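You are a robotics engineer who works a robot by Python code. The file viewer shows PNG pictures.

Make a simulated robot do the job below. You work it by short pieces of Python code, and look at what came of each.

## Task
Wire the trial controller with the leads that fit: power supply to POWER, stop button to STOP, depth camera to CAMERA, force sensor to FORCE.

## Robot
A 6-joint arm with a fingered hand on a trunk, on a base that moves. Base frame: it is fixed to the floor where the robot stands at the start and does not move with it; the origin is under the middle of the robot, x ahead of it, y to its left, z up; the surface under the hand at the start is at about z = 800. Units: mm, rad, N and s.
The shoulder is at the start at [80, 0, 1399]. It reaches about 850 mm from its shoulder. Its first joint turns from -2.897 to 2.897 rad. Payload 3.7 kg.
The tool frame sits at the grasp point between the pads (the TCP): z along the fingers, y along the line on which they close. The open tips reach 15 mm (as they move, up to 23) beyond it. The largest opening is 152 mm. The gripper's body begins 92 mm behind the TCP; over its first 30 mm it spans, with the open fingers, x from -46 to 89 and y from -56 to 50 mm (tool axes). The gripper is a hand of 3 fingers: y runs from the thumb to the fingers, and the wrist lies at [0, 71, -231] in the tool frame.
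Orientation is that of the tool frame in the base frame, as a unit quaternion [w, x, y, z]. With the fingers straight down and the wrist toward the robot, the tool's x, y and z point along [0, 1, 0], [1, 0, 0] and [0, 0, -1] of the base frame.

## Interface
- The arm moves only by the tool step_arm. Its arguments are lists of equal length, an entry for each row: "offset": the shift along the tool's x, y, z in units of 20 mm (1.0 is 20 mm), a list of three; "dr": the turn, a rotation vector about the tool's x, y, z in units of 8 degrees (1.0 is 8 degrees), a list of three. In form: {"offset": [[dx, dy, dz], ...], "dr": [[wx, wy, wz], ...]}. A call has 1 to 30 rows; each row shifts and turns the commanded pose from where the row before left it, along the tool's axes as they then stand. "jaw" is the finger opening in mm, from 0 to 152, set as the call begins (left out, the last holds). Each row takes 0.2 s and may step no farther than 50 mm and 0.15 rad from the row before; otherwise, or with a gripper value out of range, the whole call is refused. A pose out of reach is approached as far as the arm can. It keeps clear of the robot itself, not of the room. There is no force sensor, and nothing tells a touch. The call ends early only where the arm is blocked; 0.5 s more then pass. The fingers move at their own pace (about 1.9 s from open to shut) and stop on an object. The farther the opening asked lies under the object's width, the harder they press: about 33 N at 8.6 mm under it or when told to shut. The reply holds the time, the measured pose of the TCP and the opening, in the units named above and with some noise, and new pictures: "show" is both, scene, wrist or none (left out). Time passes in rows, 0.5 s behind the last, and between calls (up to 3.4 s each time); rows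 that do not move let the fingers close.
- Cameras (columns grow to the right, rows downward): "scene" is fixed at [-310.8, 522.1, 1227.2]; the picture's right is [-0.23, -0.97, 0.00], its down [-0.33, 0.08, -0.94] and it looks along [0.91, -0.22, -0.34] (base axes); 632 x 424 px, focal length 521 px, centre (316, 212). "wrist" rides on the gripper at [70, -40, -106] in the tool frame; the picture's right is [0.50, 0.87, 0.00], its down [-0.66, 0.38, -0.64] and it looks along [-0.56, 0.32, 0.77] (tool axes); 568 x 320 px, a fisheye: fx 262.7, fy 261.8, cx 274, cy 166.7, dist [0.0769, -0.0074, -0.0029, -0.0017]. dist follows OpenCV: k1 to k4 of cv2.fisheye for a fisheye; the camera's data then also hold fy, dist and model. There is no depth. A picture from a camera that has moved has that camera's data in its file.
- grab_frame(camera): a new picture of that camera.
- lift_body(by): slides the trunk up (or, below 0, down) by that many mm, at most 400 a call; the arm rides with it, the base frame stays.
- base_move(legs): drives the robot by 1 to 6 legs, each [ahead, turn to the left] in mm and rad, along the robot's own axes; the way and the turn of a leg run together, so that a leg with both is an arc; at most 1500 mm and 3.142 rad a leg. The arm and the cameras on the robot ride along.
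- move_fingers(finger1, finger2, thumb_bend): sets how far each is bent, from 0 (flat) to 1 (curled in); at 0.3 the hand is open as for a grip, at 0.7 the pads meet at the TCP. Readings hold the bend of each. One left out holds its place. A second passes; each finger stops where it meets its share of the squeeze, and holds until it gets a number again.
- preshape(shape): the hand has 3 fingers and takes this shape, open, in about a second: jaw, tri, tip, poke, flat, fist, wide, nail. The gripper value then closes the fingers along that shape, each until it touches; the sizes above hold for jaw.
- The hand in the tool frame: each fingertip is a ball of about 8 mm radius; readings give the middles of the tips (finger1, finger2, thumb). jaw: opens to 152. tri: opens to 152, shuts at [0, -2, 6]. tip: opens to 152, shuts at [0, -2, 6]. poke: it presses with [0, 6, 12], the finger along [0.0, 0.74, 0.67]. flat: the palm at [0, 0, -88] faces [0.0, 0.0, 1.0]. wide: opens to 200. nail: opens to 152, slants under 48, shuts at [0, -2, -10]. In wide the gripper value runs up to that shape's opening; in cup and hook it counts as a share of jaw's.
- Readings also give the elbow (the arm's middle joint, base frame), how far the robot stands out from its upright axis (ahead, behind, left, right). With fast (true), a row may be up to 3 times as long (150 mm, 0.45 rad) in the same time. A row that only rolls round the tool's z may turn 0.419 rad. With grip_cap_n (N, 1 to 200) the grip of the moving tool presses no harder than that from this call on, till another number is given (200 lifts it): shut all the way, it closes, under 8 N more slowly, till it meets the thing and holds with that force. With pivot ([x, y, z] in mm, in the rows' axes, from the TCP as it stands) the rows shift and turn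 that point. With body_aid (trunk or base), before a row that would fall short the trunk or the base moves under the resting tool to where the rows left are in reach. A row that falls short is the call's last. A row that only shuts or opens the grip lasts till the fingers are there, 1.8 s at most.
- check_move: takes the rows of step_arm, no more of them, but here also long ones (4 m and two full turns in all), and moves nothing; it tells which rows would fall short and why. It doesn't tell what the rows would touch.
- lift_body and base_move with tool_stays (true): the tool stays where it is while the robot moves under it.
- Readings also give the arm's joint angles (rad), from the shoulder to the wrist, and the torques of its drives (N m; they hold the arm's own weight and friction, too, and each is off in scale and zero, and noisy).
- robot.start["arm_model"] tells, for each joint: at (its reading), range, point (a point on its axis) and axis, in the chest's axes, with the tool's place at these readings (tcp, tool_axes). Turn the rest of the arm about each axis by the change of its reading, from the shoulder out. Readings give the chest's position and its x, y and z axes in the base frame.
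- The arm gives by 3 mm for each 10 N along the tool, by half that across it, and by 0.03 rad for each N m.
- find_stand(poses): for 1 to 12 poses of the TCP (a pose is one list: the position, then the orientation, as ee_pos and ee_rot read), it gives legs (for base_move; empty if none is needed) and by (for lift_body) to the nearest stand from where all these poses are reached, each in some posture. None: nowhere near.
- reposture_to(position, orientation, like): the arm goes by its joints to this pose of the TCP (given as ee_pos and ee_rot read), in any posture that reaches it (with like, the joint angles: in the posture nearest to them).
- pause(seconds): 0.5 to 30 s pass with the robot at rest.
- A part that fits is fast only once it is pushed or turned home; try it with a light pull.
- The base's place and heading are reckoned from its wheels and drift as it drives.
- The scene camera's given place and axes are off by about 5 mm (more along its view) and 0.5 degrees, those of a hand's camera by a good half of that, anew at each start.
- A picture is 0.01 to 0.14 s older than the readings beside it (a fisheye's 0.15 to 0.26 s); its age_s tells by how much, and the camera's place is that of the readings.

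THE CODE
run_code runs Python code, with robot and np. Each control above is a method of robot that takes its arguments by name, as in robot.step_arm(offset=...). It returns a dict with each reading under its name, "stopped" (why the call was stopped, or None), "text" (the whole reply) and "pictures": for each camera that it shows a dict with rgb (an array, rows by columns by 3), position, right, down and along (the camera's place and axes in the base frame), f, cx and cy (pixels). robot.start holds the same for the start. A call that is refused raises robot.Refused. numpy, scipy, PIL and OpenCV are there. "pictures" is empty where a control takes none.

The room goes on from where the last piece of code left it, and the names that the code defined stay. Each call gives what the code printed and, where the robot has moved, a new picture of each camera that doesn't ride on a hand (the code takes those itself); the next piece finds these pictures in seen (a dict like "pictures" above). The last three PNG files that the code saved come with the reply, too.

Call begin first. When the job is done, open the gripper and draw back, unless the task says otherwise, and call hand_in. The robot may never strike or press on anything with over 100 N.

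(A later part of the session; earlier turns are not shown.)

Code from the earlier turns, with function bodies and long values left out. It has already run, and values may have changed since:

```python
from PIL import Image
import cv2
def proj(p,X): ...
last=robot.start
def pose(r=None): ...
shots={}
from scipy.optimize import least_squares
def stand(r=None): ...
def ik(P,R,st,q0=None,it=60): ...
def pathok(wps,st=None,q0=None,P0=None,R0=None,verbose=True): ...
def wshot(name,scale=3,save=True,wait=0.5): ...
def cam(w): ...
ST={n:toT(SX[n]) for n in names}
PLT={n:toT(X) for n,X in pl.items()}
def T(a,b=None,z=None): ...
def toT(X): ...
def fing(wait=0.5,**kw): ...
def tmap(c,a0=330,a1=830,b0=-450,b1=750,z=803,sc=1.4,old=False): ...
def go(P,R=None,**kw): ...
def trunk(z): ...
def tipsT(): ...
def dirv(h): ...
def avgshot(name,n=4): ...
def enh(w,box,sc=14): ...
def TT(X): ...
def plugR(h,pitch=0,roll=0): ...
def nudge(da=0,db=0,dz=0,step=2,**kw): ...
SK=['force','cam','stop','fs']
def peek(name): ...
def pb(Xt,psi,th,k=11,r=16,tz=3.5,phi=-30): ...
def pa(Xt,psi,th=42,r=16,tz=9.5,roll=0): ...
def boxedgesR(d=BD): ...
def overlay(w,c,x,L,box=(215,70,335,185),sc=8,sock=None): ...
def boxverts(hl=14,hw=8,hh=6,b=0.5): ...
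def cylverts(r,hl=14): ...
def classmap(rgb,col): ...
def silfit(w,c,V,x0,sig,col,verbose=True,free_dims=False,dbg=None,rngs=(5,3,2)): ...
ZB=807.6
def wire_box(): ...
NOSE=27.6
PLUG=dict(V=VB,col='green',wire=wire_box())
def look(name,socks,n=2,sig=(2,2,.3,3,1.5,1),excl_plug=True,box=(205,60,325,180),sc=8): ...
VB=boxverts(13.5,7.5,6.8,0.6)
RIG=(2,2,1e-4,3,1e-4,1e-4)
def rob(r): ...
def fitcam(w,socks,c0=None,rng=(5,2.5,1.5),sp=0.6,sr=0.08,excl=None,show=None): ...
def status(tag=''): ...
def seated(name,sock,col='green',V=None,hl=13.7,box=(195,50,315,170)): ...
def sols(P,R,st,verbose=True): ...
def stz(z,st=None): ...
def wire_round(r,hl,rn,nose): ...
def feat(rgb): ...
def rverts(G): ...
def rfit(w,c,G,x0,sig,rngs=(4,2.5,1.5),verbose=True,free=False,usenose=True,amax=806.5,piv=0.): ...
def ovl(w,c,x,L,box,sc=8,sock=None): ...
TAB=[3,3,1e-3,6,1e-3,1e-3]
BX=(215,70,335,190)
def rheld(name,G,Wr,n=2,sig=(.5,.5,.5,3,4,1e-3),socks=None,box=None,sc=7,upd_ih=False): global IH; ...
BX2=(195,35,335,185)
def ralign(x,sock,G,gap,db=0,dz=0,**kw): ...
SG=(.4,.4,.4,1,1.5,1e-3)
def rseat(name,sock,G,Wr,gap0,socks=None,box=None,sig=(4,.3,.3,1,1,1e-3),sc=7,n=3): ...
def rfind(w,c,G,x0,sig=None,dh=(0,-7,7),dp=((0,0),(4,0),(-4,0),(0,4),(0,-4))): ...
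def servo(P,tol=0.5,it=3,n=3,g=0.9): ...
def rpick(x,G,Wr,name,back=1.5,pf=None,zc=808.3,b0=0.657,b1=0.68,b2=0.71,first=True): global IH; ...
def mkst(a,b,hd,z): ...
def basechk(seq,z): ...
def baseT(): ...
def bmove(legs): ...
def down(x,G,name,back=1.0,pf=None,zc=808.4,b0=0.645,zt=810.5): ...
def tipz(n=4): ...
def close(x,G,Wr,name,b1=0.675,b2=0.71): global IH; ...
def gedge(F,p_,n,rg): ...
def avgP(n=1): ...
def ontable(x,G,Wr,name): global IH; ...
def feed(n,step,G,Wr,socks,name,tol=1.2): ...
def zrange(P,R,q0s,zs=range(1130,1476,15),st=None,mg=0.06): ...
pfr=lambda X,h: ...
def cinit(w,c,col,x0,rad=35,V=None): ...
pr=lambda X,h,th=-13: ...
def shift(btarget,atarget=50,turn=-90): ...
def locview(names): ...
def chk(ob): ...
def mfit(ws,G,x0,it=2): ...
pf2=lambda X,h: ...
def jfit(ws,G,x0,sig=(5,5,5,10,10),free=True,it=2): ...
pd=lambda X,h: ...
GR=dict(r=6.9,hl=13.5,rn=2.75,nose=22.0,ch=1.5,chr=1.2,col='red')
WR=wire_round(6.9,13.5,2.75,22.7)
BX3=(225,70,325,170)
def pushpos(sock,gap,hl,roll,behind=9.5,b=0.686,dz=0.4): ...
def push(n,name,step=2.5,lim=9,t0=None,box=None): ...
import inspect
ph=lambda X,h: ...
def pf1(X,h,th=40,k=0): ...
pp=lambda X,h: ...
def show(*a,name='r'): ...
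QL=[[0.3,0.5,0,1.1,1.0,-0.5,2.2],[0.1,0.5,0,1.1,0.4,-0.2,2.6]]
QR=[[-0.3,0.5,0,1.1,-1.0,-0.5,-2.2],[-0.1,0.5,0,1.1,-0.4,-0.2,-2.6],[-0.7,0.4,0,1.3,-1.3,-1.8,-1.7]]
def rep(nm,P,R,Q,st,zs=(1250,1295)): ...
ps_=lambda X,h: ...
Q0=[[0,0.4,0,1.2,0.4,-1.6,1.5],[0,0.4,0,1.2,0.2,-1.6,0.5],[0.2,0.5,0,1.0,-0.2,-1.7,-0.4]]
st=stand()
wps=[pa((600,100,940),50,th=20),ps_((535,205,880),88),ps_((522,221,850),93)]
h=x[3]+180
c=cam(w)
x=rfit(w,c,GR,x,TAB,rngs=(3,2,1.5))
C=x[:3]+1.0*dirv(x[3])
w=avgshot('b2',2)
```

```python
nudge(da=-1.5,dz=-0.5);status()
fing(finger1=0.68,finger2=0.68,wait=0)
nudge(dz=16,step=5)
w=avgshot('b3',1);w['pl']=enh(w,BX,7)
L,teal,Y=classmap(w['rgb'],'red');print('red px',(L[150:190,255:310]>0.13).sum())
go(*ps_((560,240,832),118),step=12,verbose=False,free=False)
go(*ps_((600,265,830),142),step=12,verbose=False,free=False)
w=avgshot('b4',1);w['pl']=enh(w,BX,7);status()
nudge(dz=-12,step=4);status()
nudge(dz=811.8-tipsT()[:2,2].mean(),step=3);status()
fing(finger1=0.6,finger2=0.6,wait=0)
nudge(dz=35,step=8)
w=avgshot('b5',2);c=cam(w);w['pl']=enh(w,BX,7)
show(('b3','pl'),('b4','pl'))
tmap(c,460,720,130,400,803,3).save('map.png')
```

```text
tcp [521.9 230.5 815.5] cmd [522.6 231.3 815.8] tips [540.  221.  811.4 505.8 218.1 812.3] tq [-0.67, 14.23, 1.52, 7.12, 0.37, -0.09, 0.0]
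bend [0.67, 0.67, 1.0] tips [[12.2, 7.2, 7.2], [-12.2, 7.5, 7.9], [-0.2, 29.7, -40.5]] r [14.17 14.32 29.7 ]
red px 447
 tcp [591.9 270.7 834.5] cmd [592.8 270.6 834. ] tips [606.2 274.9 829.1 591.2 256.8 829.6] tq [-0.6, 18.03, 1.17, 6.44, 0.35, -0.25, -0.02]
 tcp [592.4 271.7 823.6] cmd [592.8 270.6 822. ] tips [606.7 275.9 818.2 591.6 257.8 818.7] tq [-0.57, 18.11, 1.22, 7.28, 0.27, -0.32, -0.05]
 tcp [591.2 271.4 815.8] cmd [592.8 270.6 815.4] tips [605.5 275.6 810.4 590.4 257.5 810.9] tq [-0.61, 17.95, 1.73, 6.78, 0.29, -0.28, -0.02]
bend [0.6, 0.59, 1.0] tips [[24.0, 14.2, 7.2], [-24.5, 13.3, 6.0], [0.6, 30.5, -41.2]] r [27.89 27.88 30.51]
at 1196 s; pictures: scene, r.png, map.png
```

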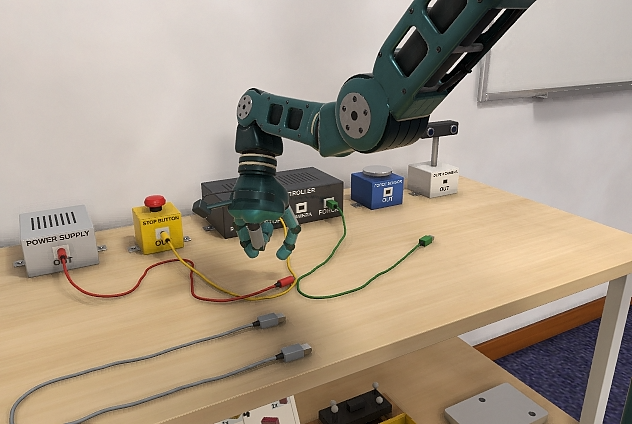

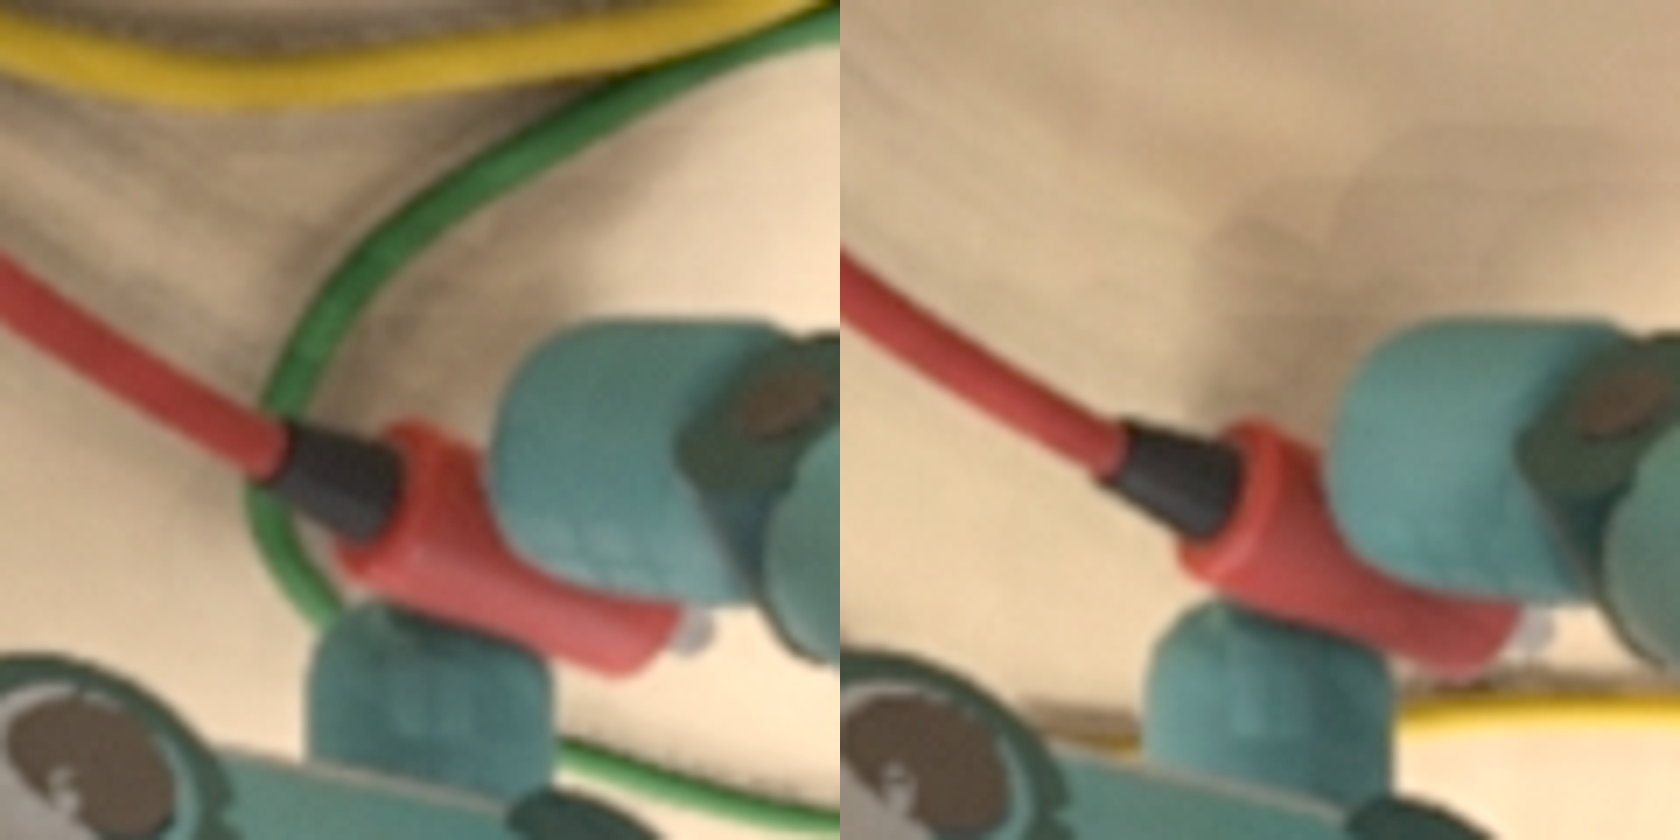

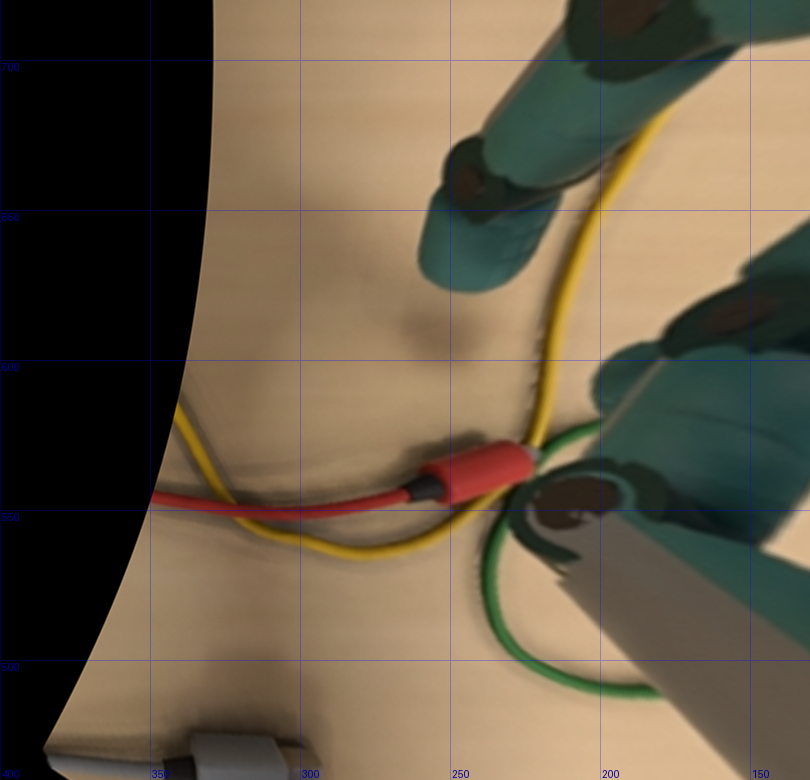

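```python
print({k:(v if not hasattr(v,'shape') else v.shape) for k,v in PLUG.items()},NOSE,ZB,RIG,SG,TAB,BX,BX2,BX3)
print(VB)
fing(finger1=0.55,finger2=0.55,wait=0)
go(*ps_((520,280,870),110),step=15)
go(*ps_((465,322,850),90),step=15)
w=avgshot('c0',3);c=cam(w)
Image.fromarray(w['rgb']).resize((1136,640),Image.BICUBIC).save('full.png')
tmap(c,400,520,260,380,807,6).save('map.png')
```

```text
{'V': (24, 3), 'col': 'green', 'wire': [(array([-13.7 ,   7.65,   6.9 ]), array([-13.7 ,  -7.65,   6.9 ])), (array([13.7 ,  7.65,  6.9 ]), array([13.7 , -7.65,  6.9 ])), (array([-13.7 ,   7.65,   6.9 ]), array([13.7 ,  7.65,  6.9 ])), (array([-13.7 ,  -7.65,   6.9 ]), array([-13.7 ,  -7.65,  -6.9 ])), (array([13.7 , -7.65,  6.9 ]), array([13.7 , -7.65, -6.9 ])), (array([-13.7 ,  -7.65,   6.9 ]), array([13.7 , -7.65,  6.9 ])), (array([-13.7 ,  -7.65,  -6.9 ]), array([-13.7 ,   7.65,  -6.9 ])), (array([13.7 , -7.65, -6.9 ]), array([13.7 ,  7.65, -6.9 ])), (array([-13.7 ,  -7.65,  -6.9 ]), array([13.7 , -7.65, -6.9 ])), (array([-13.7 ,   7.65,  -6.9 ]), array([-13.7 ,   7.65,   6.9 ])), (array([13.7 ,  7.65, -6.9 ]), array([13.7 ,  7.65,  6.9 ])), (array([-13.7 ,   7.65,  -6.9 ]), array([13.7 ,  7.65, -6.9 ])), (array([13.7 ,  5.85,  4.  ]), array([13.7 , -5.85,  4.  ])), (array([25.4 ,  5.85,  4.  ]), array([25.4 , -5.85,  4.  ])), (array([13.7 ,  5.85,  4.  ]), array([25.4 ,  5.85,  4.  ])), (array([13.7 , -5.85,  4.  ]), array([13.7 , -5.85, -4.  ])), (array([25.4 , -5.85,  4.  ]), array([25.4 , -5.85, -4.  ])), (array([13.7 , -5.85,  4.  ]), array([25.4 , -5.85,  4.  ])), (array([13.7 , -5.85, -4.  ]), array([13.7 ,  5.85, -4.  ])), (array([25.4 , -5.85, -4.  ]), array([25.4 ,  5.85, -4.  ])), (array([13.7 , -5.85, -4.  ]), array([25.4 , -5.85, -4.  ])), (array([13.7 ,  5.85, -4.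  ]), array([13.7 ,  5.85,  4.  ])), (array([25.4 ,  5.85, -4.  ]), array([25.4 ,  5.85,  4.  ])), (array([13.7 ,  5.85, -4.  ]), array([25.4 ,  5.85, -4.  ])), (array([25.4 ,  5.85,  4.  ]), array([25.4 , -5.85,  4.  ])), (array([27.6 ,  4.85,  3.  ]), array([27.6 , -4.85,  3.  ])), (array([25.4 ,  5.85,  4.  ]), array([27.6 ,  4.85,  3.  ])), (array([25.4 , -5.85,  4.  ]), array([25.4 , -5.85, -4.  ])), (array([27.6 , -4.85,  3.  ]), array([27.6 , -4.85, -3.  ])), (array([25.4 , -5.85,  4.  ]), array([27.6 , -4.85,  3.  ])), (array([25.4 , -5.85, -4.  ]), array([25.4 ,  5.85, -4.  ])), (array([27.6 , -4.85, -3.  ]), array([27.6 ,  4.85, -3.  ])), (array([25.4 , -5.85, -4.  ]), array([27.6 , -4.85, -3.  ])), (array([25.4 ,  5.85, -4.  ]), array([25.4 ,  5.85,  4.  ])), (array([27.6 ,  4.85, -3.  ]), array([27.6 ,  4.85,  3.  ])), (array([25.4 ,  5.85, -4.  ]), array([27.6 ,  4.85, -3.  ]))]} 27.6 807.6 (2, 2, 0.0001, 3, 0.0001, 0.0001) (0.4, 0.4, 0.4, 1, 1.5, 0.001) [3, 3, 0.001, 6, 0.001, 0.001] (215, 70, 335, 190) (195, 35, 335, 185) (225, 70, 325, 170)
[[ 13.5   6.9   6.2]
 [ 12.9   7.5   6.2]
 [ 12.9   6.9   6.8]
 [ 13.5   6.9  -6.2]
 [ 12.9   7.5  -6.2]
 [ 12.9   6.9  -6.8]
 [ 13.5  -6.9   6.2]
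 [ 12.9  -7.5   6.2]
 [ 12.9  -6.9   6.8]
 [ 13.5  -6.9  -6.2]
 [ 12.9  -7.5  -6.2]
 [ 12.9  -6.9  -6.8]
 [-13.5   6.9   6.2]
 [-12.9   7.5   6.2]
 [-12.9   6.9   6.8]
 [-13.5   6.9  -6.2]
 [-12.9   7.5  -6.2]
 [-12.9   6.9  -6.8]
 [-13.5  -6.9   6.2]
 [-12.9  -7.5   6.2]
 [-12.9  -6.9   6.8]
 [-13.5  -6.9  -6.2]
 [-12.9  -7.5  -6.2]
 [-12.9  -6.9  -6.8]]
bend [0.55, 0.55, 1.0] tips [[32.1, 18.0, 6.8], [-31.8, 17.8, 6.0], [0.6, 30.5, -41.2]] r [36.8  36.44 30.51]
at [516.7 287.6 876.1] err [-0.1 -1.   2.1] aerr [ 0.1 -0.1  0.2] q [-0.23  0.34  0.    1.52  0.49 -1.88  1.61]
at [464.8 331.2 855. ] err [-0.2  0.1  1. ] aerr [-0.1 -0.1 -0.2] q [-0.38  0.2   0.    1.64  0.43 -1.64  2.04]
at 1201 s; pictures: scene, full.png, map.png
```

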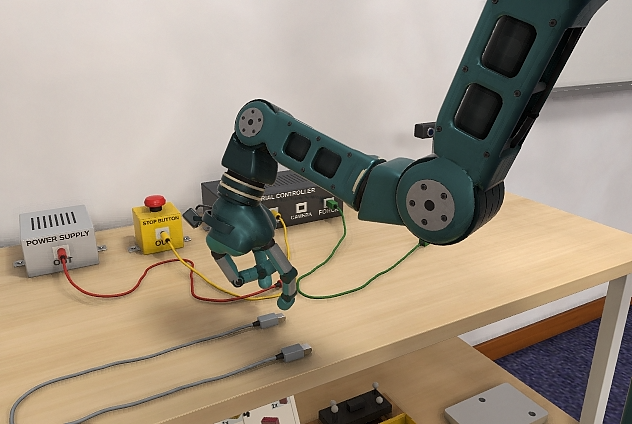

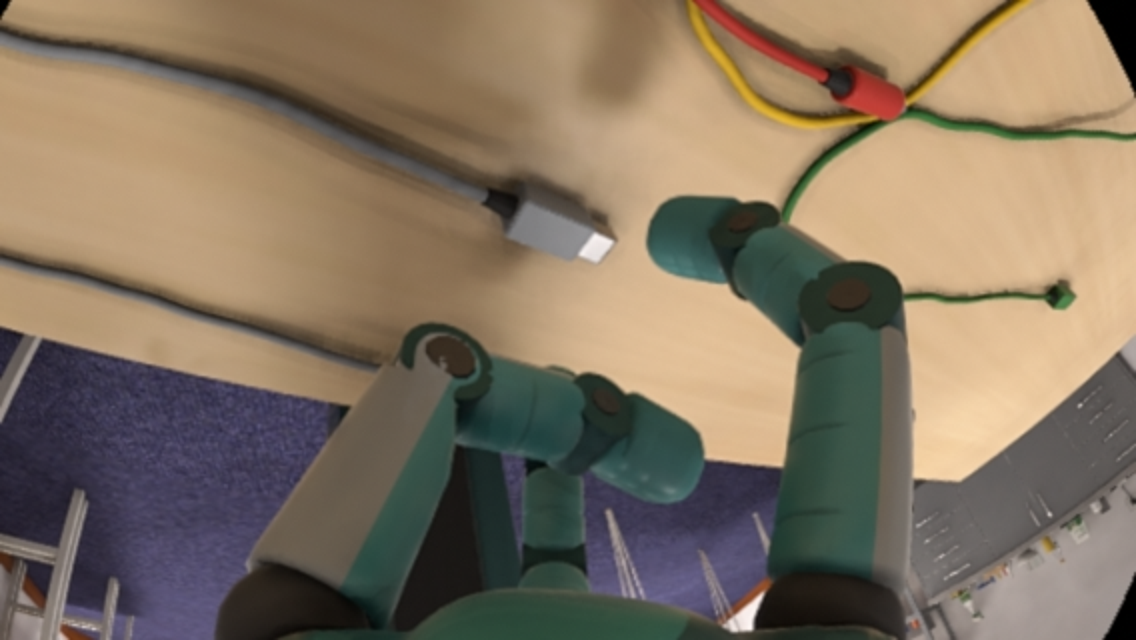

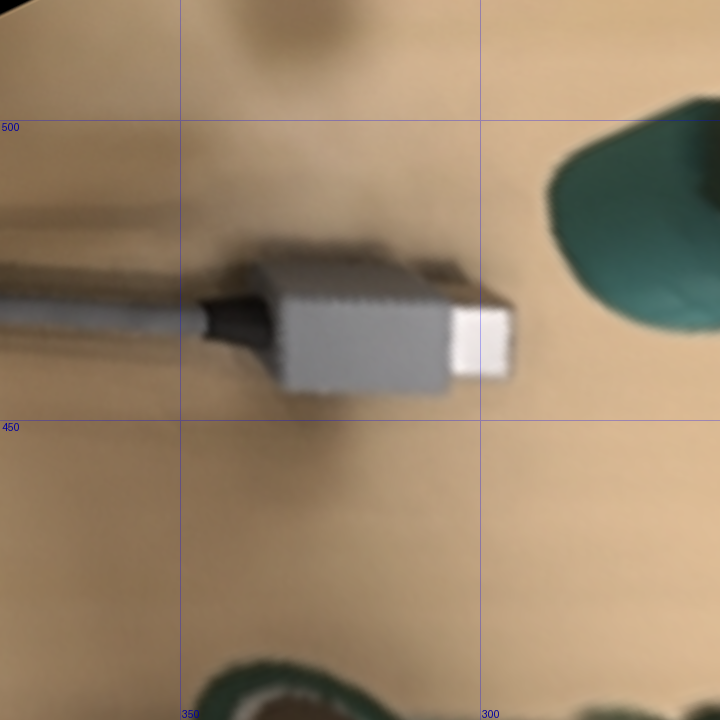

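```python
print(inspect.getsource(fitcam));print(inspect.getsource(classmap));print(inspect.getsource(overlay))
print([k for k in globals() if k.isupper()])
for i,(X,h) in enumerate([((465,322,825),90),((465,322,825),140),((465,322,825),45)]):
    try:
        go(*ps_(X,h),step=10,verbose=False);w=avgshot('c%d'%(i+1),3);w['pl']=enh(w,(225,80,345,200),5)
    except Exception as e: print(e)
show(('c1','pl'),('c2','pl'),('c3','pl'))
```

```text
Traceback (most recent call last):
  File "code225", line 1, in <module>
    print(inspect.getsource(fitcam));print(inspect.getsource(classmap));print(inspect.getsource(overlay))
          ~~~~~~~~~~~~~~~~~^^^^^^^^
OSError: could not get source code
at 1201 s; pictures: none, as the robot has not moved
```

```python
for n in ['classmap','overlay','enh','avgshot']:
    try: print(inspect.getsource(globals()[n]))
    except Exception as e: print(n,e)
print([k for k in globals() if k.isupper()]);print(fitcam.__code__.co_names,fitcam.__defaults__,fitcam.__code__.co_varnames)
for i,(X,h) in enumerate([((465,322,825),45),((465,322,825),90),((465,322,825),140)]):
    try:
        go(*ps_(X,h),step=10,verbose=False);w=avgshot('c%d'%(i+1),3);w['pl']=enh(w,(225,80,345,200),5)
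    except Exception as e: print(e)
show(('c1','pl'),('c2','pl'),('c3','pl'))
```

```text
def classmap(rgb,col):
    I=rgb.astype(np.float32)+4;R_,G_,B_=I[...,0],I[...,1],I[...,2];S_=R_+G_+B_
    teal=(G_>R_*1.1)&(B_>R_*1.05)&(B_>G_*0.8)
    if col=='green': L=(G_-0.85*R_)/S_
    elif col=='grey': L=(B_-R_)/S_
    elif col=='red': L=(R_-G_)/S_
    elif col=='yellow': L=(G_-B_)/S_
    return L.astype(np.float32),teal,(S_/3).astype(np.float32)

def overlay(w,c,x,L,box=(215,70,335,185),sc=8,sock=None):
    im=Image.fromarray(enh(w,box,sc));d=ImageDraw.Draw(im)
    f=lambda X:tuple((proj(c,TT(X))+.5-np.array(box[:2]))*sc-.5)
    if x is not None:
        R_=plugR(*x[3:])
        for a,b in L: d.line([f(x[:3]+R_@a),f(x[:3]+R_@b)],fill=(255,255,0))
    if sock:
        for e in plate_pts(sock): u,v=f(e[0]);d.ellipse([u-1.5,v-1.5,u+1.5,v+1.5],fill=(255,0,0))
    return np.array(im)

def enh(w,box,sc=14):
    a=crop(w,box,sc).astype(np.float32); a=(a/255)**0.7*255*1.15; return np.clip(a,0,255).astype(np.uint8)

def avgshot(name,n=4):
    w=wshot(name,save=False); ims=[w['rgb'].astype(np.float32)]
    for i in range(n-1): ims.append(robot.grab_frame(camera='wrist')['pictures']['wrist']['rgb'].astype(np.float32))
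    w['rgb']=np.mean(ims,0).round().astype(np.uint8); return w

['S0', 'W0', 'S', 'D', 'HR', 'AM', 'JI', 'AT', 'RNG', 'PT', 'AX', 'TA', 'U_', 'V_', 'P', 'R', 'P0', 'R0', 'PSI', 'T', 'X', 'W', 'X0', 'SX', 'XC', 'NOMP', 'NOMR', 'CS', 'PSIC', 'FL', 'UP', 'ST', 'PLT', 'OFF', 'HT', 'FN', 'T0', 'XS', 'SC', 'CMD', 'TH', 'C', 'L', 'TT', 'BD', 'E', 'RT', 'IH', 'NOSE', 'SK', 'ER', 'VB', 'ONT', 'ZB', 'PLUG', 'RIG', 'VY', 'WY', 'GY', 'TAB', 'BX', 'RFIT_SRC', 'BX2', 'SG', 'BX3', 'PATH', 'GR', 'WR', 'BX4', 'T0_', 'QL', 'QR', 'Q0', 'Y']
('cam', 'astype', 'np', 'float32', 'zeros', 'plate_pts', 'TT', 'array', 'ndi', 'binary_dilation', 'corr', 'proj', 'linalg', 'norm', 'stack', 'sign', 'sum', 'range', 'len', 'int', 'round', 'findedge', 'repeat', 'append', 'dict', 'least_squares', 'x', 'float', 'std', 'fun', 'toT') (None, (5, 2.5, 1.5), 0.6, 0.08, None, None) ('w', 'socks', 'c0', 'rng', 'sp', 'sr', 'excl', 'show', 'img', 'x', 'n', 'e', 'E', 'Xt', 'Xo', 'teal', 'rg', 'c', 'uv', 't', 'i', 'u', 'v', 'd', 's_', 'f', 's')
at 1208 s; pictures: scene, r.png
```

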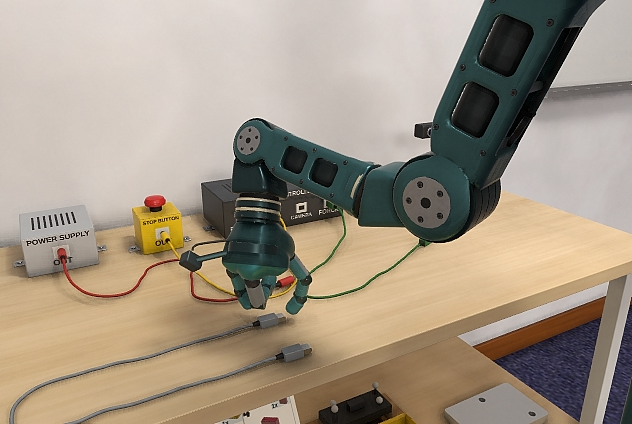

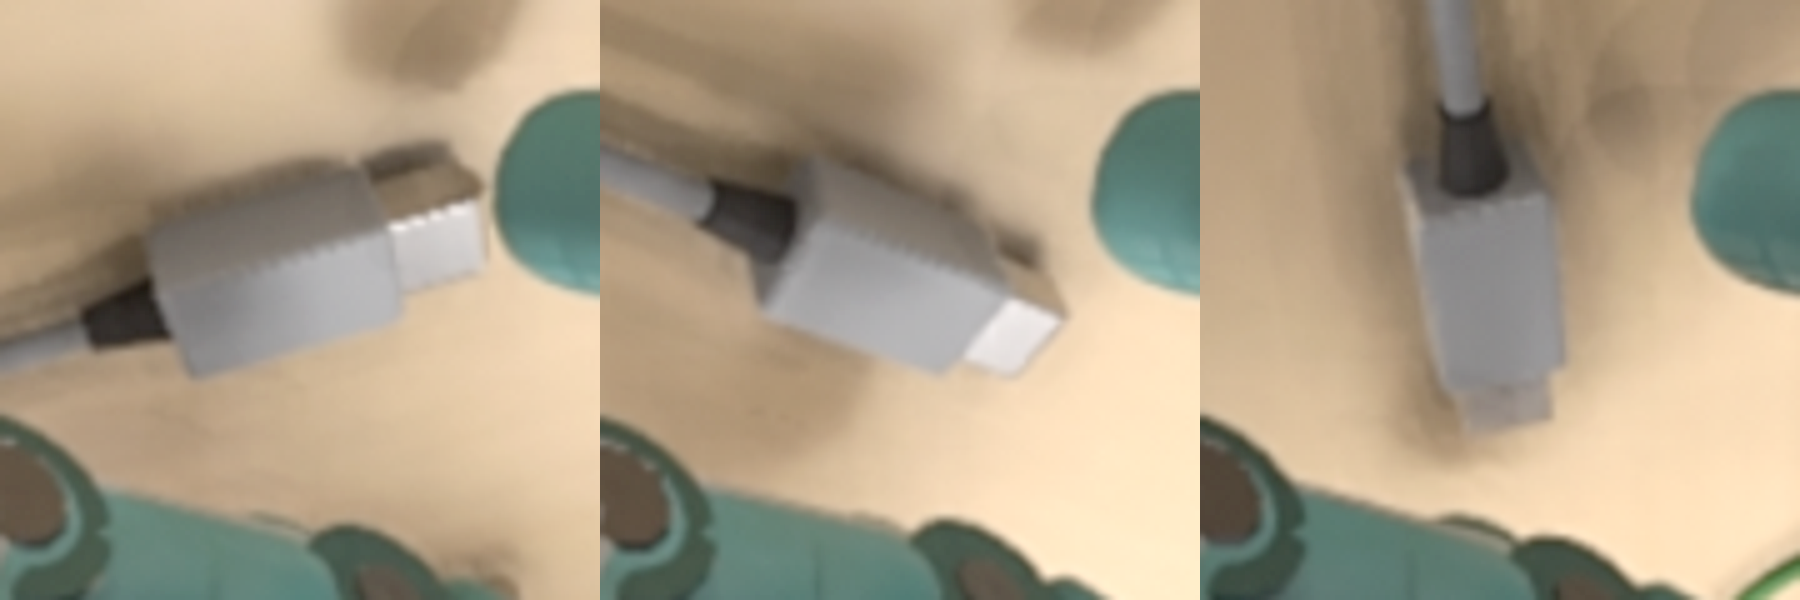

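```python
print(PLT,SK)
# plug frame: x to nose (=-b), y = left of heading -90 => +a ("near" to the camera)
obs=[('c1',(200,378),'B',-1,-1,1),('c1',(163,298),'B',-1,1,1),('c1',(390,229),'B',1,1,1),('c1',(403,318),'B',1,-1,1),
('c1',(476,198),'N',1,1,1),('c1',(483,268),'N',1,-1,1),('c1',(448,158),'N',1,1,-1),('c1',(148,228),'B',-1,1,-1),('c1',(358,165),'B',1,1,-1),
('c2',(212,213),'B',-1,1,1),('c2',(165,308),'B',-1,-1,1),('c2',(405,290),'B',1,1,1),('c2',(345,374),'B',1,-1,1),('c2',(465,318),'N',1,1,1),('c2',(415,377),'N',1,-1,1),('c2',(205,152),'B',-1,1,-1),
('c3',(222,222),'B',-1,-1,1),('c3',(347,196),'B',-1,1,1),('c3',(250,390),'B',1,-1,1),('c3',(365,364),'B',1,1,1),('c3',(268,437),'N',1,-1,1),('c3',(352,417),'N',1,1,1),('c3',(203,168),'B',-1,-1,-1)]
def res(p):
    a,b,h,hl,hw,hh,nl,nw,nh=p[:9];r=[]
    for k,(u,v),t,sx,sy,sz in obs:
        V=np.array([sx*hl,sy*hw,sz*hh] if t=='B' else [nl,sy*nw,sz*nh]);i=int(k[1])-1
        X=np.array([a,b,800.8+hh])+plugR(h,0,0)@V+p[9+3*i:12+3*i]
        r+=list((proj(cam(shots[k]),T(X))-(np.array([u,v])/5+[225,80]-.5))/0.6)
    return np.r_[r,p[9:]/0.8]
s=least_squares(res,[466,322,-90,13.7,7.6,7,26,6,5]+[0]*9,loss='soft_l1');print(s.x.round(2),s.fun.round(1))
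```

```text
{'g1': array([762.55, 136.89, 806.38]), 'g2': array([672.32, 136.73, 806.37]), 'gr1': array([464.95, 322.15, 806.92]), 'gr2': array([377.68, 325.5 , 810.02]), 'y1': array([621.05, 405.74, 809.09]), 'y2': array([532.65, 393.17, 807.52]), 'r1': array([455.78,  92.51, 805.79]), 'r2': array([424.09,   8.16, 805.46])} ['force', 'cam', 'stop', 'fs']
[465.88 323.15 -91.78  13.25   7.12   6.28  24.43   5.59   4.33   0.33   0.02  -0.13   0.35   0.21  -0.35  -0.99  -0.23   0.02] [-1.8  0.   0.6 -1.  -0.9 -0.4  0.  -1.  -0.2  0.9  0.2  0.7  1.4  0.3  0.2  0.3  0.1  0.2  4.   1.1 -1.8  0.1  1.7  0.1 -0.8 -0.9  0.3 -0.5 -0.4
 -0.1 -0.3  0.3 -0.3  0.9  0.1  0.1  0.5  0.2 -0.6  0.1  0.9 -0.3  0.5 -0.1 -0.5 -2.4  0.4  0.  -0.2  0.4  0.3 -0.4 -1.2 -0.3  0. ]
at 1208 s; pictures: none, as the robot has not moved
```

```python
def faceview(k,sock,c=None,half=18,sc=14):
    w=shots[k];c=c or fitcam(w,[sock]);s_=ST[sock]
    g=np.arange(-half*sc,half*sc+1)/sc;B_,Z_=np.meshgrid(-g,-g)
    Xs=np.stack([np.full(B_.size,s_[0]),s_[1]+B_.ravel(),s_[2]+Z_.ravel()],1);uv=proj(c,TT(Xs)).astype(np.float32)
    im=cv2.remap(w['rgb'],uv[:,0].reshape(B_.shape),uv[:,1].reshape(B_.shape),cv2.INTER_CUBIC)
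    G=im.astype(float).mean(2);n=half*sc
    for nm,pr in (('b',G[n-2*sc:n+2*sc].mean(0)),('z',G[:,n-3*sc:n+3*sc].mean(1))):
        lo=pr[n-sc:n+sc].mean();hi=pr.max();m=(pr>(lo+hi)/2).astype(int);print(k,sock,nm,(-g[np.nonzero(np.diff(m))[0]]).round(2))
    return im
Image.fromarray(np.hstack([faceview('L1','cam'),faceview('L0','power')])).save('r.png')
```

```text
L1 cam b [ 13.29   6.86  -6.43 -13.36]
L1 cam z [ 11.57   4.43  -4.86 -11.14 -15.29]
L0 power b [ 13.36   3.36  -2.79 -13.21]
L0 power z [ 11.36   2.57  -3.14 -11.29 -16.21]
at 1208 s; pictures: r.png
```

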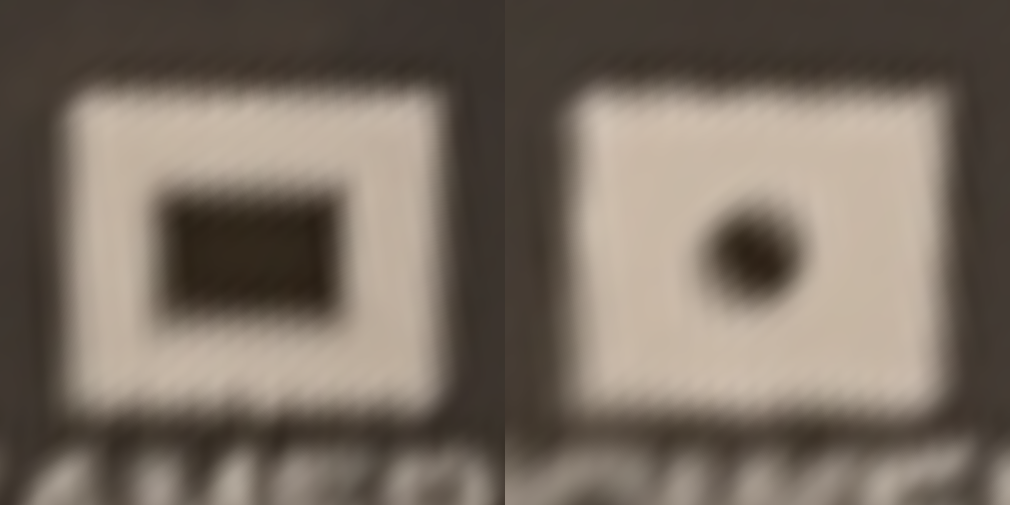

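```python
go(*ps_((466,323,825),88),step=10,verbose=False)
arc=[ps_((466,323,812),88),ps_((460,230,826),95),ps_((470,140,826),120),ps_((510,70,826),160),ps_((570,60,826),205),ps_((570,60,812),205)]
for z in [1410,1425,1440]:
    print(z);pathok(arc,st=stz(z),q0=ik(*pose(),stz(z),last['joint angles'])[0])
```

```text
1410
  q [-0.38  0.21  0.    1.4   0.43 -1.41  1.97] worst 0.0 margin 0.57 jump 0.03 elbow [ 223.  215. 1083.] min 1083
  q [-0.12  0.11  0.    1.58  0.47 -1.65  1.67] worst 0.0 margin 0.36 jump 0.05 elbow [ 199.  185. 1075.] min 1075
  q [ 0.14  0.15  0.    1.53  0.4  -1.94  1.02] worst 0.0 margin 0.06 jump 0.1 elbow [ 212.  165. 1078.] min 1075
  q [ 0.28  0.32  0.    1.25  0.04 -2.01  0.09] worst 13.3 margin 0.0 jump 0.1 elbow [ 262.  138. 1097.] min 1075
  q [ 0.26  0.55  0.    0.9  -0.3  -1.81 -0.7 ] worst 13.3 margin 0.0 jump 0.1 elbow [ 329.  125. 1137.] min 1075
  q [ 0.26  0.57  0.    0.81 -0.29 -1.75 -0.68] worst 13.3 margin 0.0 jump 0.1 elbow [ 335.  124. 1142.] min 1075
1425
  q [-0.38  0.21  0.    1.33  0.44 -1.36  1.94] worst 0.0 margin 0.62 jump 0.03 elbow [ 225.  216. 1099.] min 1098
  q [-0.12  0.11  0.    1.52  0.47 -1.6   1.65] worst 0.0 margin 0.41 jump 0.05 elbow [ 200.  185. 1090.] min 1090
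  q [ 0.14  0.15  0.    1.47  0.39 -1.89  1.  ] worst 0.0 margin 0.12 jump 0.1 elbow [ 213.  165. 1093.] min 1090
  q [ 0.28  0.33  0.    1.21  0.04 -2.01  0.09] worst 1.7 margin 0.0 jump 0.1 elbow [ 266.  137. 1114.] min 1090
  q [ 0.26  0.57  0.    0.8  -0.29 -1.74 -0.67] worst 1.7 margin 0.0 jump 0.1 elbow [ 335.  123. 1157.] min 1090
  q [ 0.26  0.6   0.    0.68 -0.29 -1.66 -0.65] worst 1.7 margin 0.0 jump 0.1 elbow [ 343.  121. 1164.] min 1090
1440
  q [-0.38  0.22  0.    1.26  0.44 -1.3   1.92] worst 0.0 margin 0.68 jump 0.03 elbow [ 228.  217. 1115.] min 1114
  q [-0.12  0.12  0.    1.45  0.47 -1.55  1.62] worst 0.0 margin 0.46 jump 0.05 elbow [ 202.  186. 1105.] min 1105
  q [ 0.14  0.16  0.    1.4   0.39 -1.84  0.98] worst 0.0 margin 0.17 jump 0.09 elbow [ 215.  165. 1109.] min 1105
  q [ 0.28  0.34  0.    1.13  0.04 -1.95  0.09] worst 0.0 margin 0.05 jump 0.09 elbow [ 270.  136. 1130.] min 1105
  q [ 0.26  0.61  0.    0.67 -0.29 -1.65 -0.65] worst 0.0 margin 0.05 jump 0.09 elbow [ 344.  121. 1180.] min 1105
  q [ 0.26  0.66  0.    0.51 -0.29 -1.54 -0.62] worst 0.1 margin 0.05 jump 0.09 elbow [ 357.  118. 1192.] min 1105
at 1210 s; pictures: scene
```

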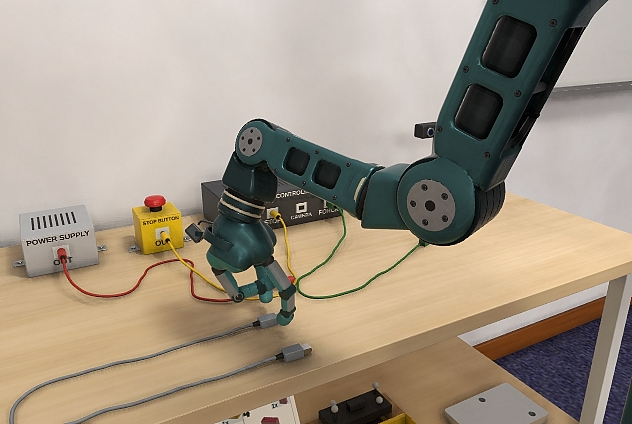

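```python
trunk(1430)
arc=[ps_((460,230,826),95),ps_((470,140,826),108),ps_((520,72,826),135),ps_((560,62,826),170),ps_((570,62,826),205),ps_((570,62,812),205)]
wv,mg,q=pathok(arc)
fing(finger1=0.62,finger2=0.62,wait=0)
go(*ps_((466,323,825),88),step=10,verbose=False)
w=avgshot('c4',2);c=cam(w);x=silfit(w,c,VB,[466,323,ZB,-91.8,0,0],[3,3,1e-4,4,1e-4,1e-4],'grey')
w['ov']=overlay(w,c,x,PLUG['wire'],box=BX,sc=7)
print(servo(ps_((466,323.2,822),88.2)[0],it=2,tol=.7))
nudge(dz=-10.3,step=3);status()
fing(finger1=0.695,finger2=0.695,wait=0)
nudge(dz=14,step=5);status()
w=avgshot('c5',2);w['pl']=enh(w,BX,7);show(('c4','ov'),('c5','pl'))
```

```text
trunk 1429.7 None elbow [ 223.  212. 1102.]
  q [-0.13  0.12  0.    1.5   0.47 -1.58  1.64] worst 0.0 margin 0.42 jump 0.06 elbow [ 200.  185. 1095.] min 1095
  q [ 0.14  0.15  0.    1.45  0.44 -1.79  1.19] worst 0.0 margin 0.22 jump 0.08 elbow [ 212.  164. 1098.] min 1095
  q [ 0.28  0.37  0.    1.14  0.24 -1.91  0.55] worst 0.0 margin 0.1 jump 0.09 elbow [ 276.  134. 1124.] min 1095
  q [ 0.27  0.54  0.    0.84 -0.04 -1.85 -0.08] worst 0.0 margin 0.09 jump 0.09 elbow [ 326.  123. 1155.] min 1095
  q [ 0.25  0.58  0.    0.76 -0.29 -1.72 -0.66] worst 0.0 margin 0.09 jump 0.09 elbow [ 337.  124. 1164.] min 1095
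  q [ 0.25  0.62  0.    0.64 -0.29 -1.63 -0.64] worst 0.0 margin 0.09 jump 0.09 elbow [ 346.  121. 1171.] min 1095
bend [0.62, 0.62, 1.0] tips [[19.9, 11.7, 6.0], [-20.4, 12.2, 6.0], [0.6, 30.5, -41.2]] r [23.08 23.77 30.51]
sil [466.38 322.81 807.6  -92.09  -0.     0.  ] sd [0.1 0.1 0.  0.5 0.  0. ] n 38 rms 0.36 
[ 0.52 -0.57 -0.05]
 tcp [466.1 333.  814.8] cmd [465.4 332.9 815.5] tips [485.5 319.5 811.6 445.2 320.6 811.7] tq [-0.52, 12.12, 1.47, 7.39, 0.36, -0.03, -0.06]
bend [0.65, 0.64, 1.0] tips [[12.7, 7.6, 9.5], [-14.0, 8.0, 9.9], [0.6, 30.5, -41.2]] r [14.8  16.12 30.51]
 tcp [465.5 333.1 830.1] cmd [465.4 332.9 829.5] tips [477.8 323.  822.5 451.1 323.7 822.2] tq [-0.5, 12.86, 1.53, 6.64, 0.29, -0.02, 0.05]
at 1219 s; pictures: scene, r.png
```

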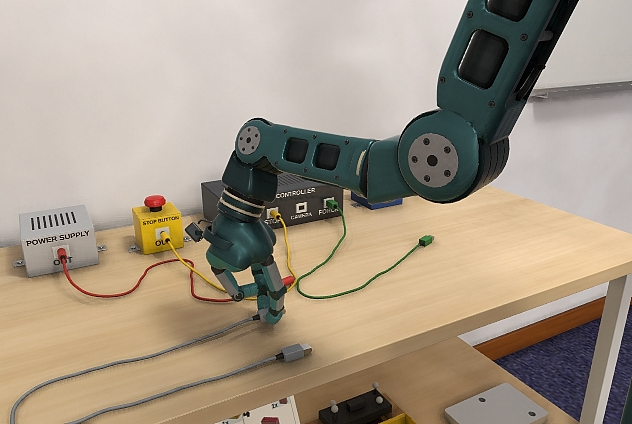

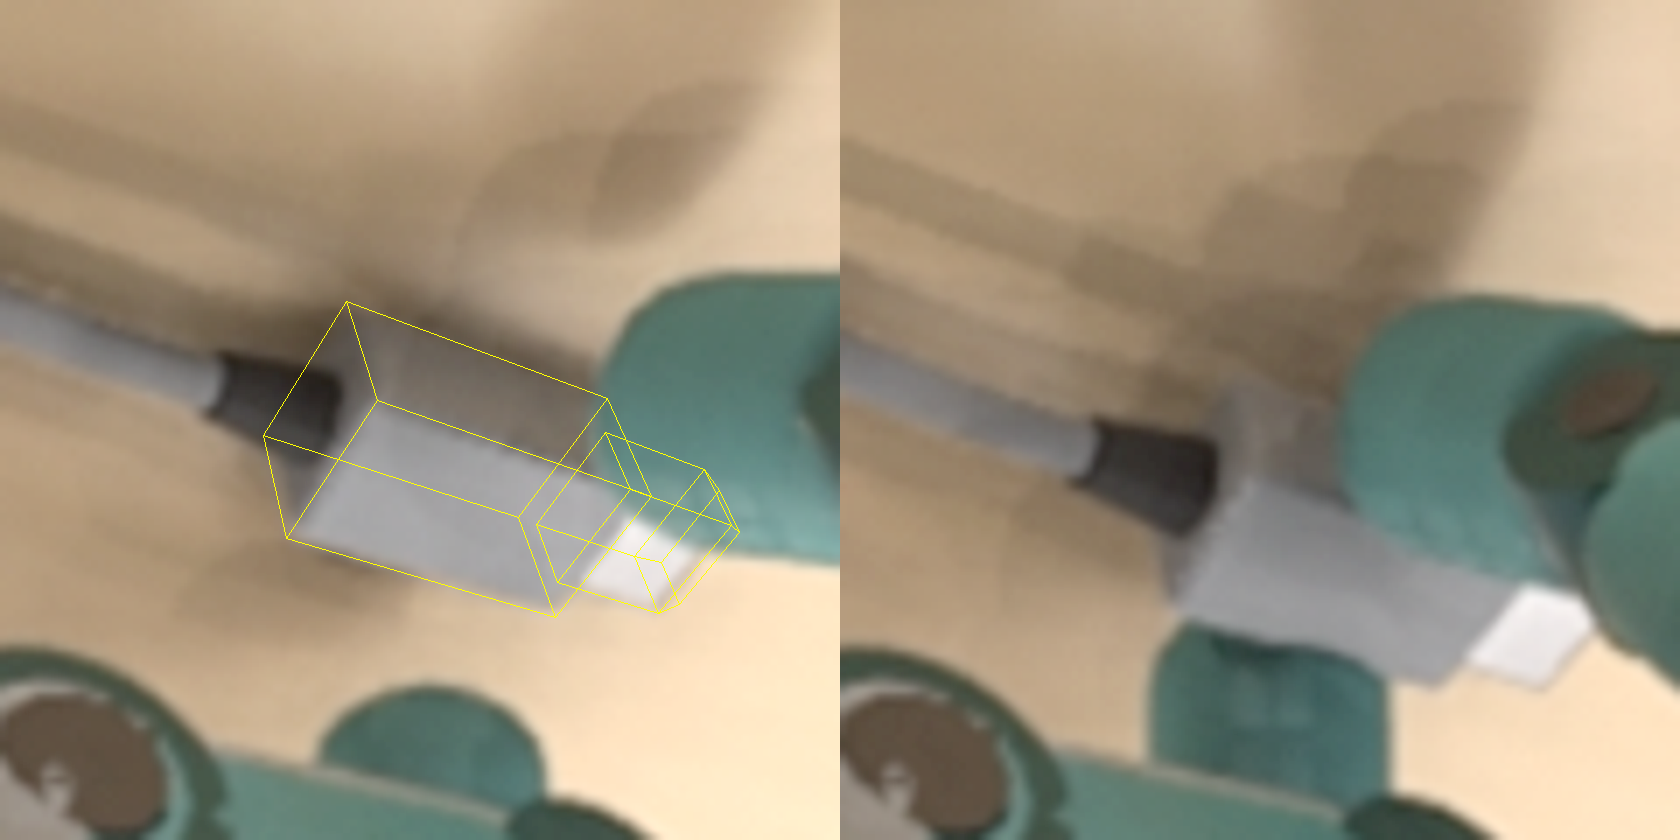

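```python
for P,R in arc[:-1]: go(P,R,step=15,verbose=False,free=False)
status();w=avgshot('c6',1);w['pl']=enh(w,BX,7)
nudge(dz=-9,step=4);status()
nudge(dz=816.3-toT(pose()[0])[2],step=3);status()
fing(finger1=0.58,finger2=0.58,wait=0)
nudge(dz=30,step=8)
w=avgshot('c7',2);c=cam(w);w['pl']=enh(w,BX,7)
show(('c6','pl'),('c7','pl'))
tmap(c,440,700,-60,200,805,3).save('map.png')
```

```text
tcp [561.5  57.5 830.1] cmd [561.7  58.1 830. ] tips [564.4  74.  822.1 576.5  49.1 822.1] tq [-0.54, 17.14, 1.55, 6.71, -0.12, -0.36, 0.06]
 tcp [562.8  57.8 821.8] cmd [561.7  58.1 821. ] tips [565.7  74.3 813.8 577.7  49.4 813.9] tq [-0.57, 17.58, 1.28, 5.94, -0.12, -0.29, 0.02]
 tcp [562.2  57.6 817.6] cmd [561.7  58.1 815.5] tips [565.2  74.1 809.6 577.1  49.1 809.7] tq [-0.32, 15.53, 1.38, 5.12, -0.02, -0.14, 0.01]
bend [0.6, 0.53, 1.0] tips [[20.8, 11.6, 10.6], [-32.1, 19.1, 12.9], [0.6, 30.5, -41.2]] r [23.82 37.35 30.51]
at 1234 s; pictures: scene, r.png, map.png
```

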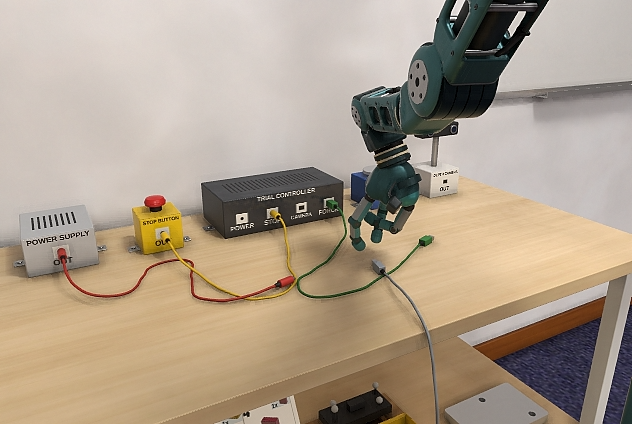

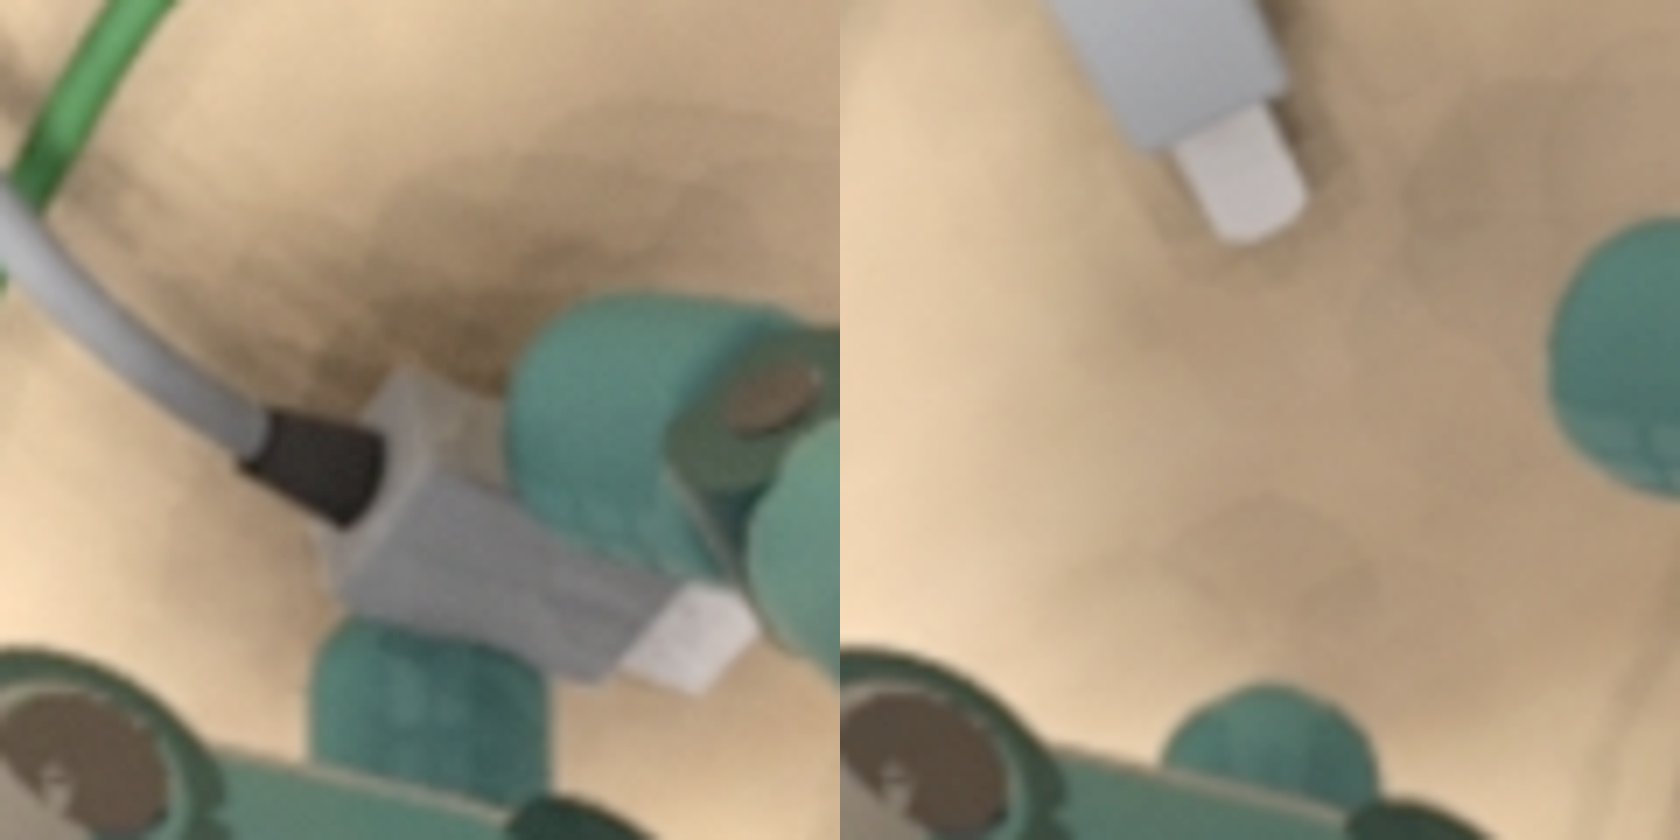

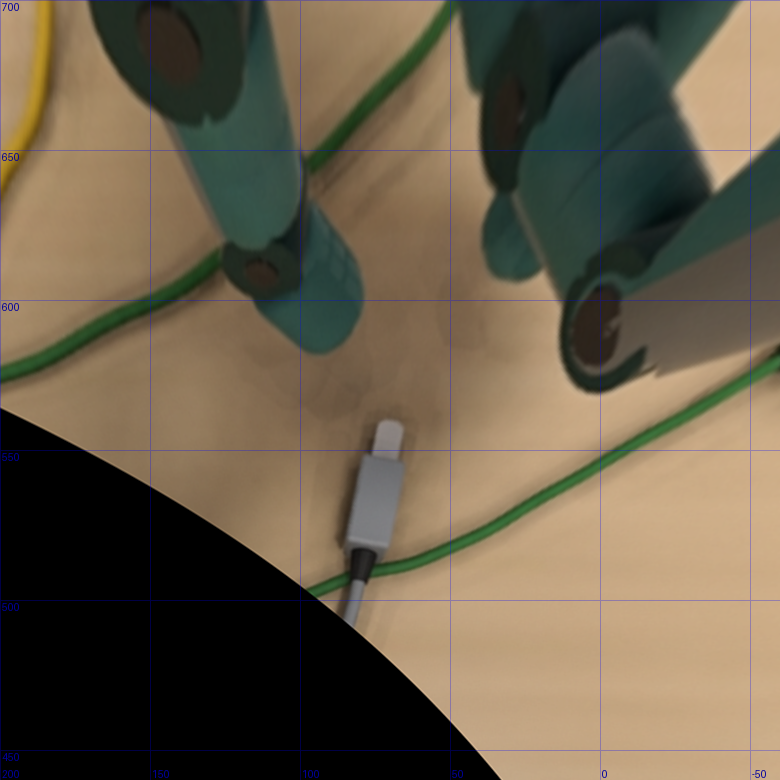

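```python
x7=silfit(shots['c7'],cam(shots['c7']),VB,[533,75,ZB,-9,0,0],[4,4,1e-4,6,1e-4,1e-4],'grey')
w=wshot('c8',save=False,wait=0);c=cam(w)
x=silfit(w,c,VB,x7,[6,4,1e-4,6,1e-4,1e-4],'grey',rngs=(8,5,3,2))
print('moved',x-x7)
w['ov']=overlay(w,c,x,PLUG['wire'],box=(215,30,335,150),sc=7)
if np.abs(x-x7)[:2].max()<4:
    C=x[:3]+2*dirv(x[3]);h=x[3]+180
    wps=[ps_((552,68,836),190),ps_((C[0],C[1],826),h)]
    pathok(wps+[ps_((C[0],C[1],812),h)])
    fing(finger1=0.6,finger2=0.6,wait=0)
    for P,R in wps: go(P,R,step=10,verbose=False)
    w=avgshot('c9',2);c=cam(w);x=silfit(w,c,VB,x,[3,3,1e-4,4,1e-4,1e-4],'grey');w['ov']=overlay(w,c,x,PLUG['wire'],box=BX,sc=7);w['pl']=enh(w,BX,7)
    status();show(('c9','pl'),('c9','ov'))
else: show(('c8','ov'))
```

```text
sil [529.21  76.02 807.6  -13.49   0.    -0.  ] sd [0.1 0.1 0.  0.3 0.  0. ] n 51 rms 0.82 
sil [528.77  76.09 807.6  -13.49   0.    -0.  ] sd [0.3 0.1 0.  0.3 0.  0. ] n 52 rms 0.9 
moved [-0.43  0.07 -0.    0.    0.   -0.  ]
  q [ 0.25  0.48  0.    0.98 -0.19 -1.89 -0.43] worst 0.0 margin 0.11 jump 0.07 elbow [ 310.  129. 1144.] min 1144
  q [ 0.25  0.41  0.    1.07 -0.   -1.95 -0.  ] worst 0.0 margin 0.06 jump 0.07 elbow [ 288.  134. 1130.] min 1130
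  q [ 0.25  0.42  0.    0.99 -0.   -1.88 -0.  ] worst 0.0 margin 0.06 jump 0.07 elbow [ 293.  133. 1132.] min 1130
bend [0.6, 0.6, 1.0] tips [[23.5, 14.0, 5.8], [-24.2, 13.5, 6.5], [0.6, 30.5, -41.2]] r [27.35 27.71 30.51]
sil [527.8   76.23 807.6  -11.99   0.    -0.  ] sd [0.1 0.1 0.  0.4 0.  0. ] n 45 rms 0.54 
 tcp [522.   77.  829.4] cmd [521.8  77.7 829.9] tips [542.1  96.3 827.  530.5  50.  826.1] tq [-0.7, 14.86, 1.3, 6.62, 0.08, -0.38, -0.03]
at 1243 s; pictures: scene, r.png
```

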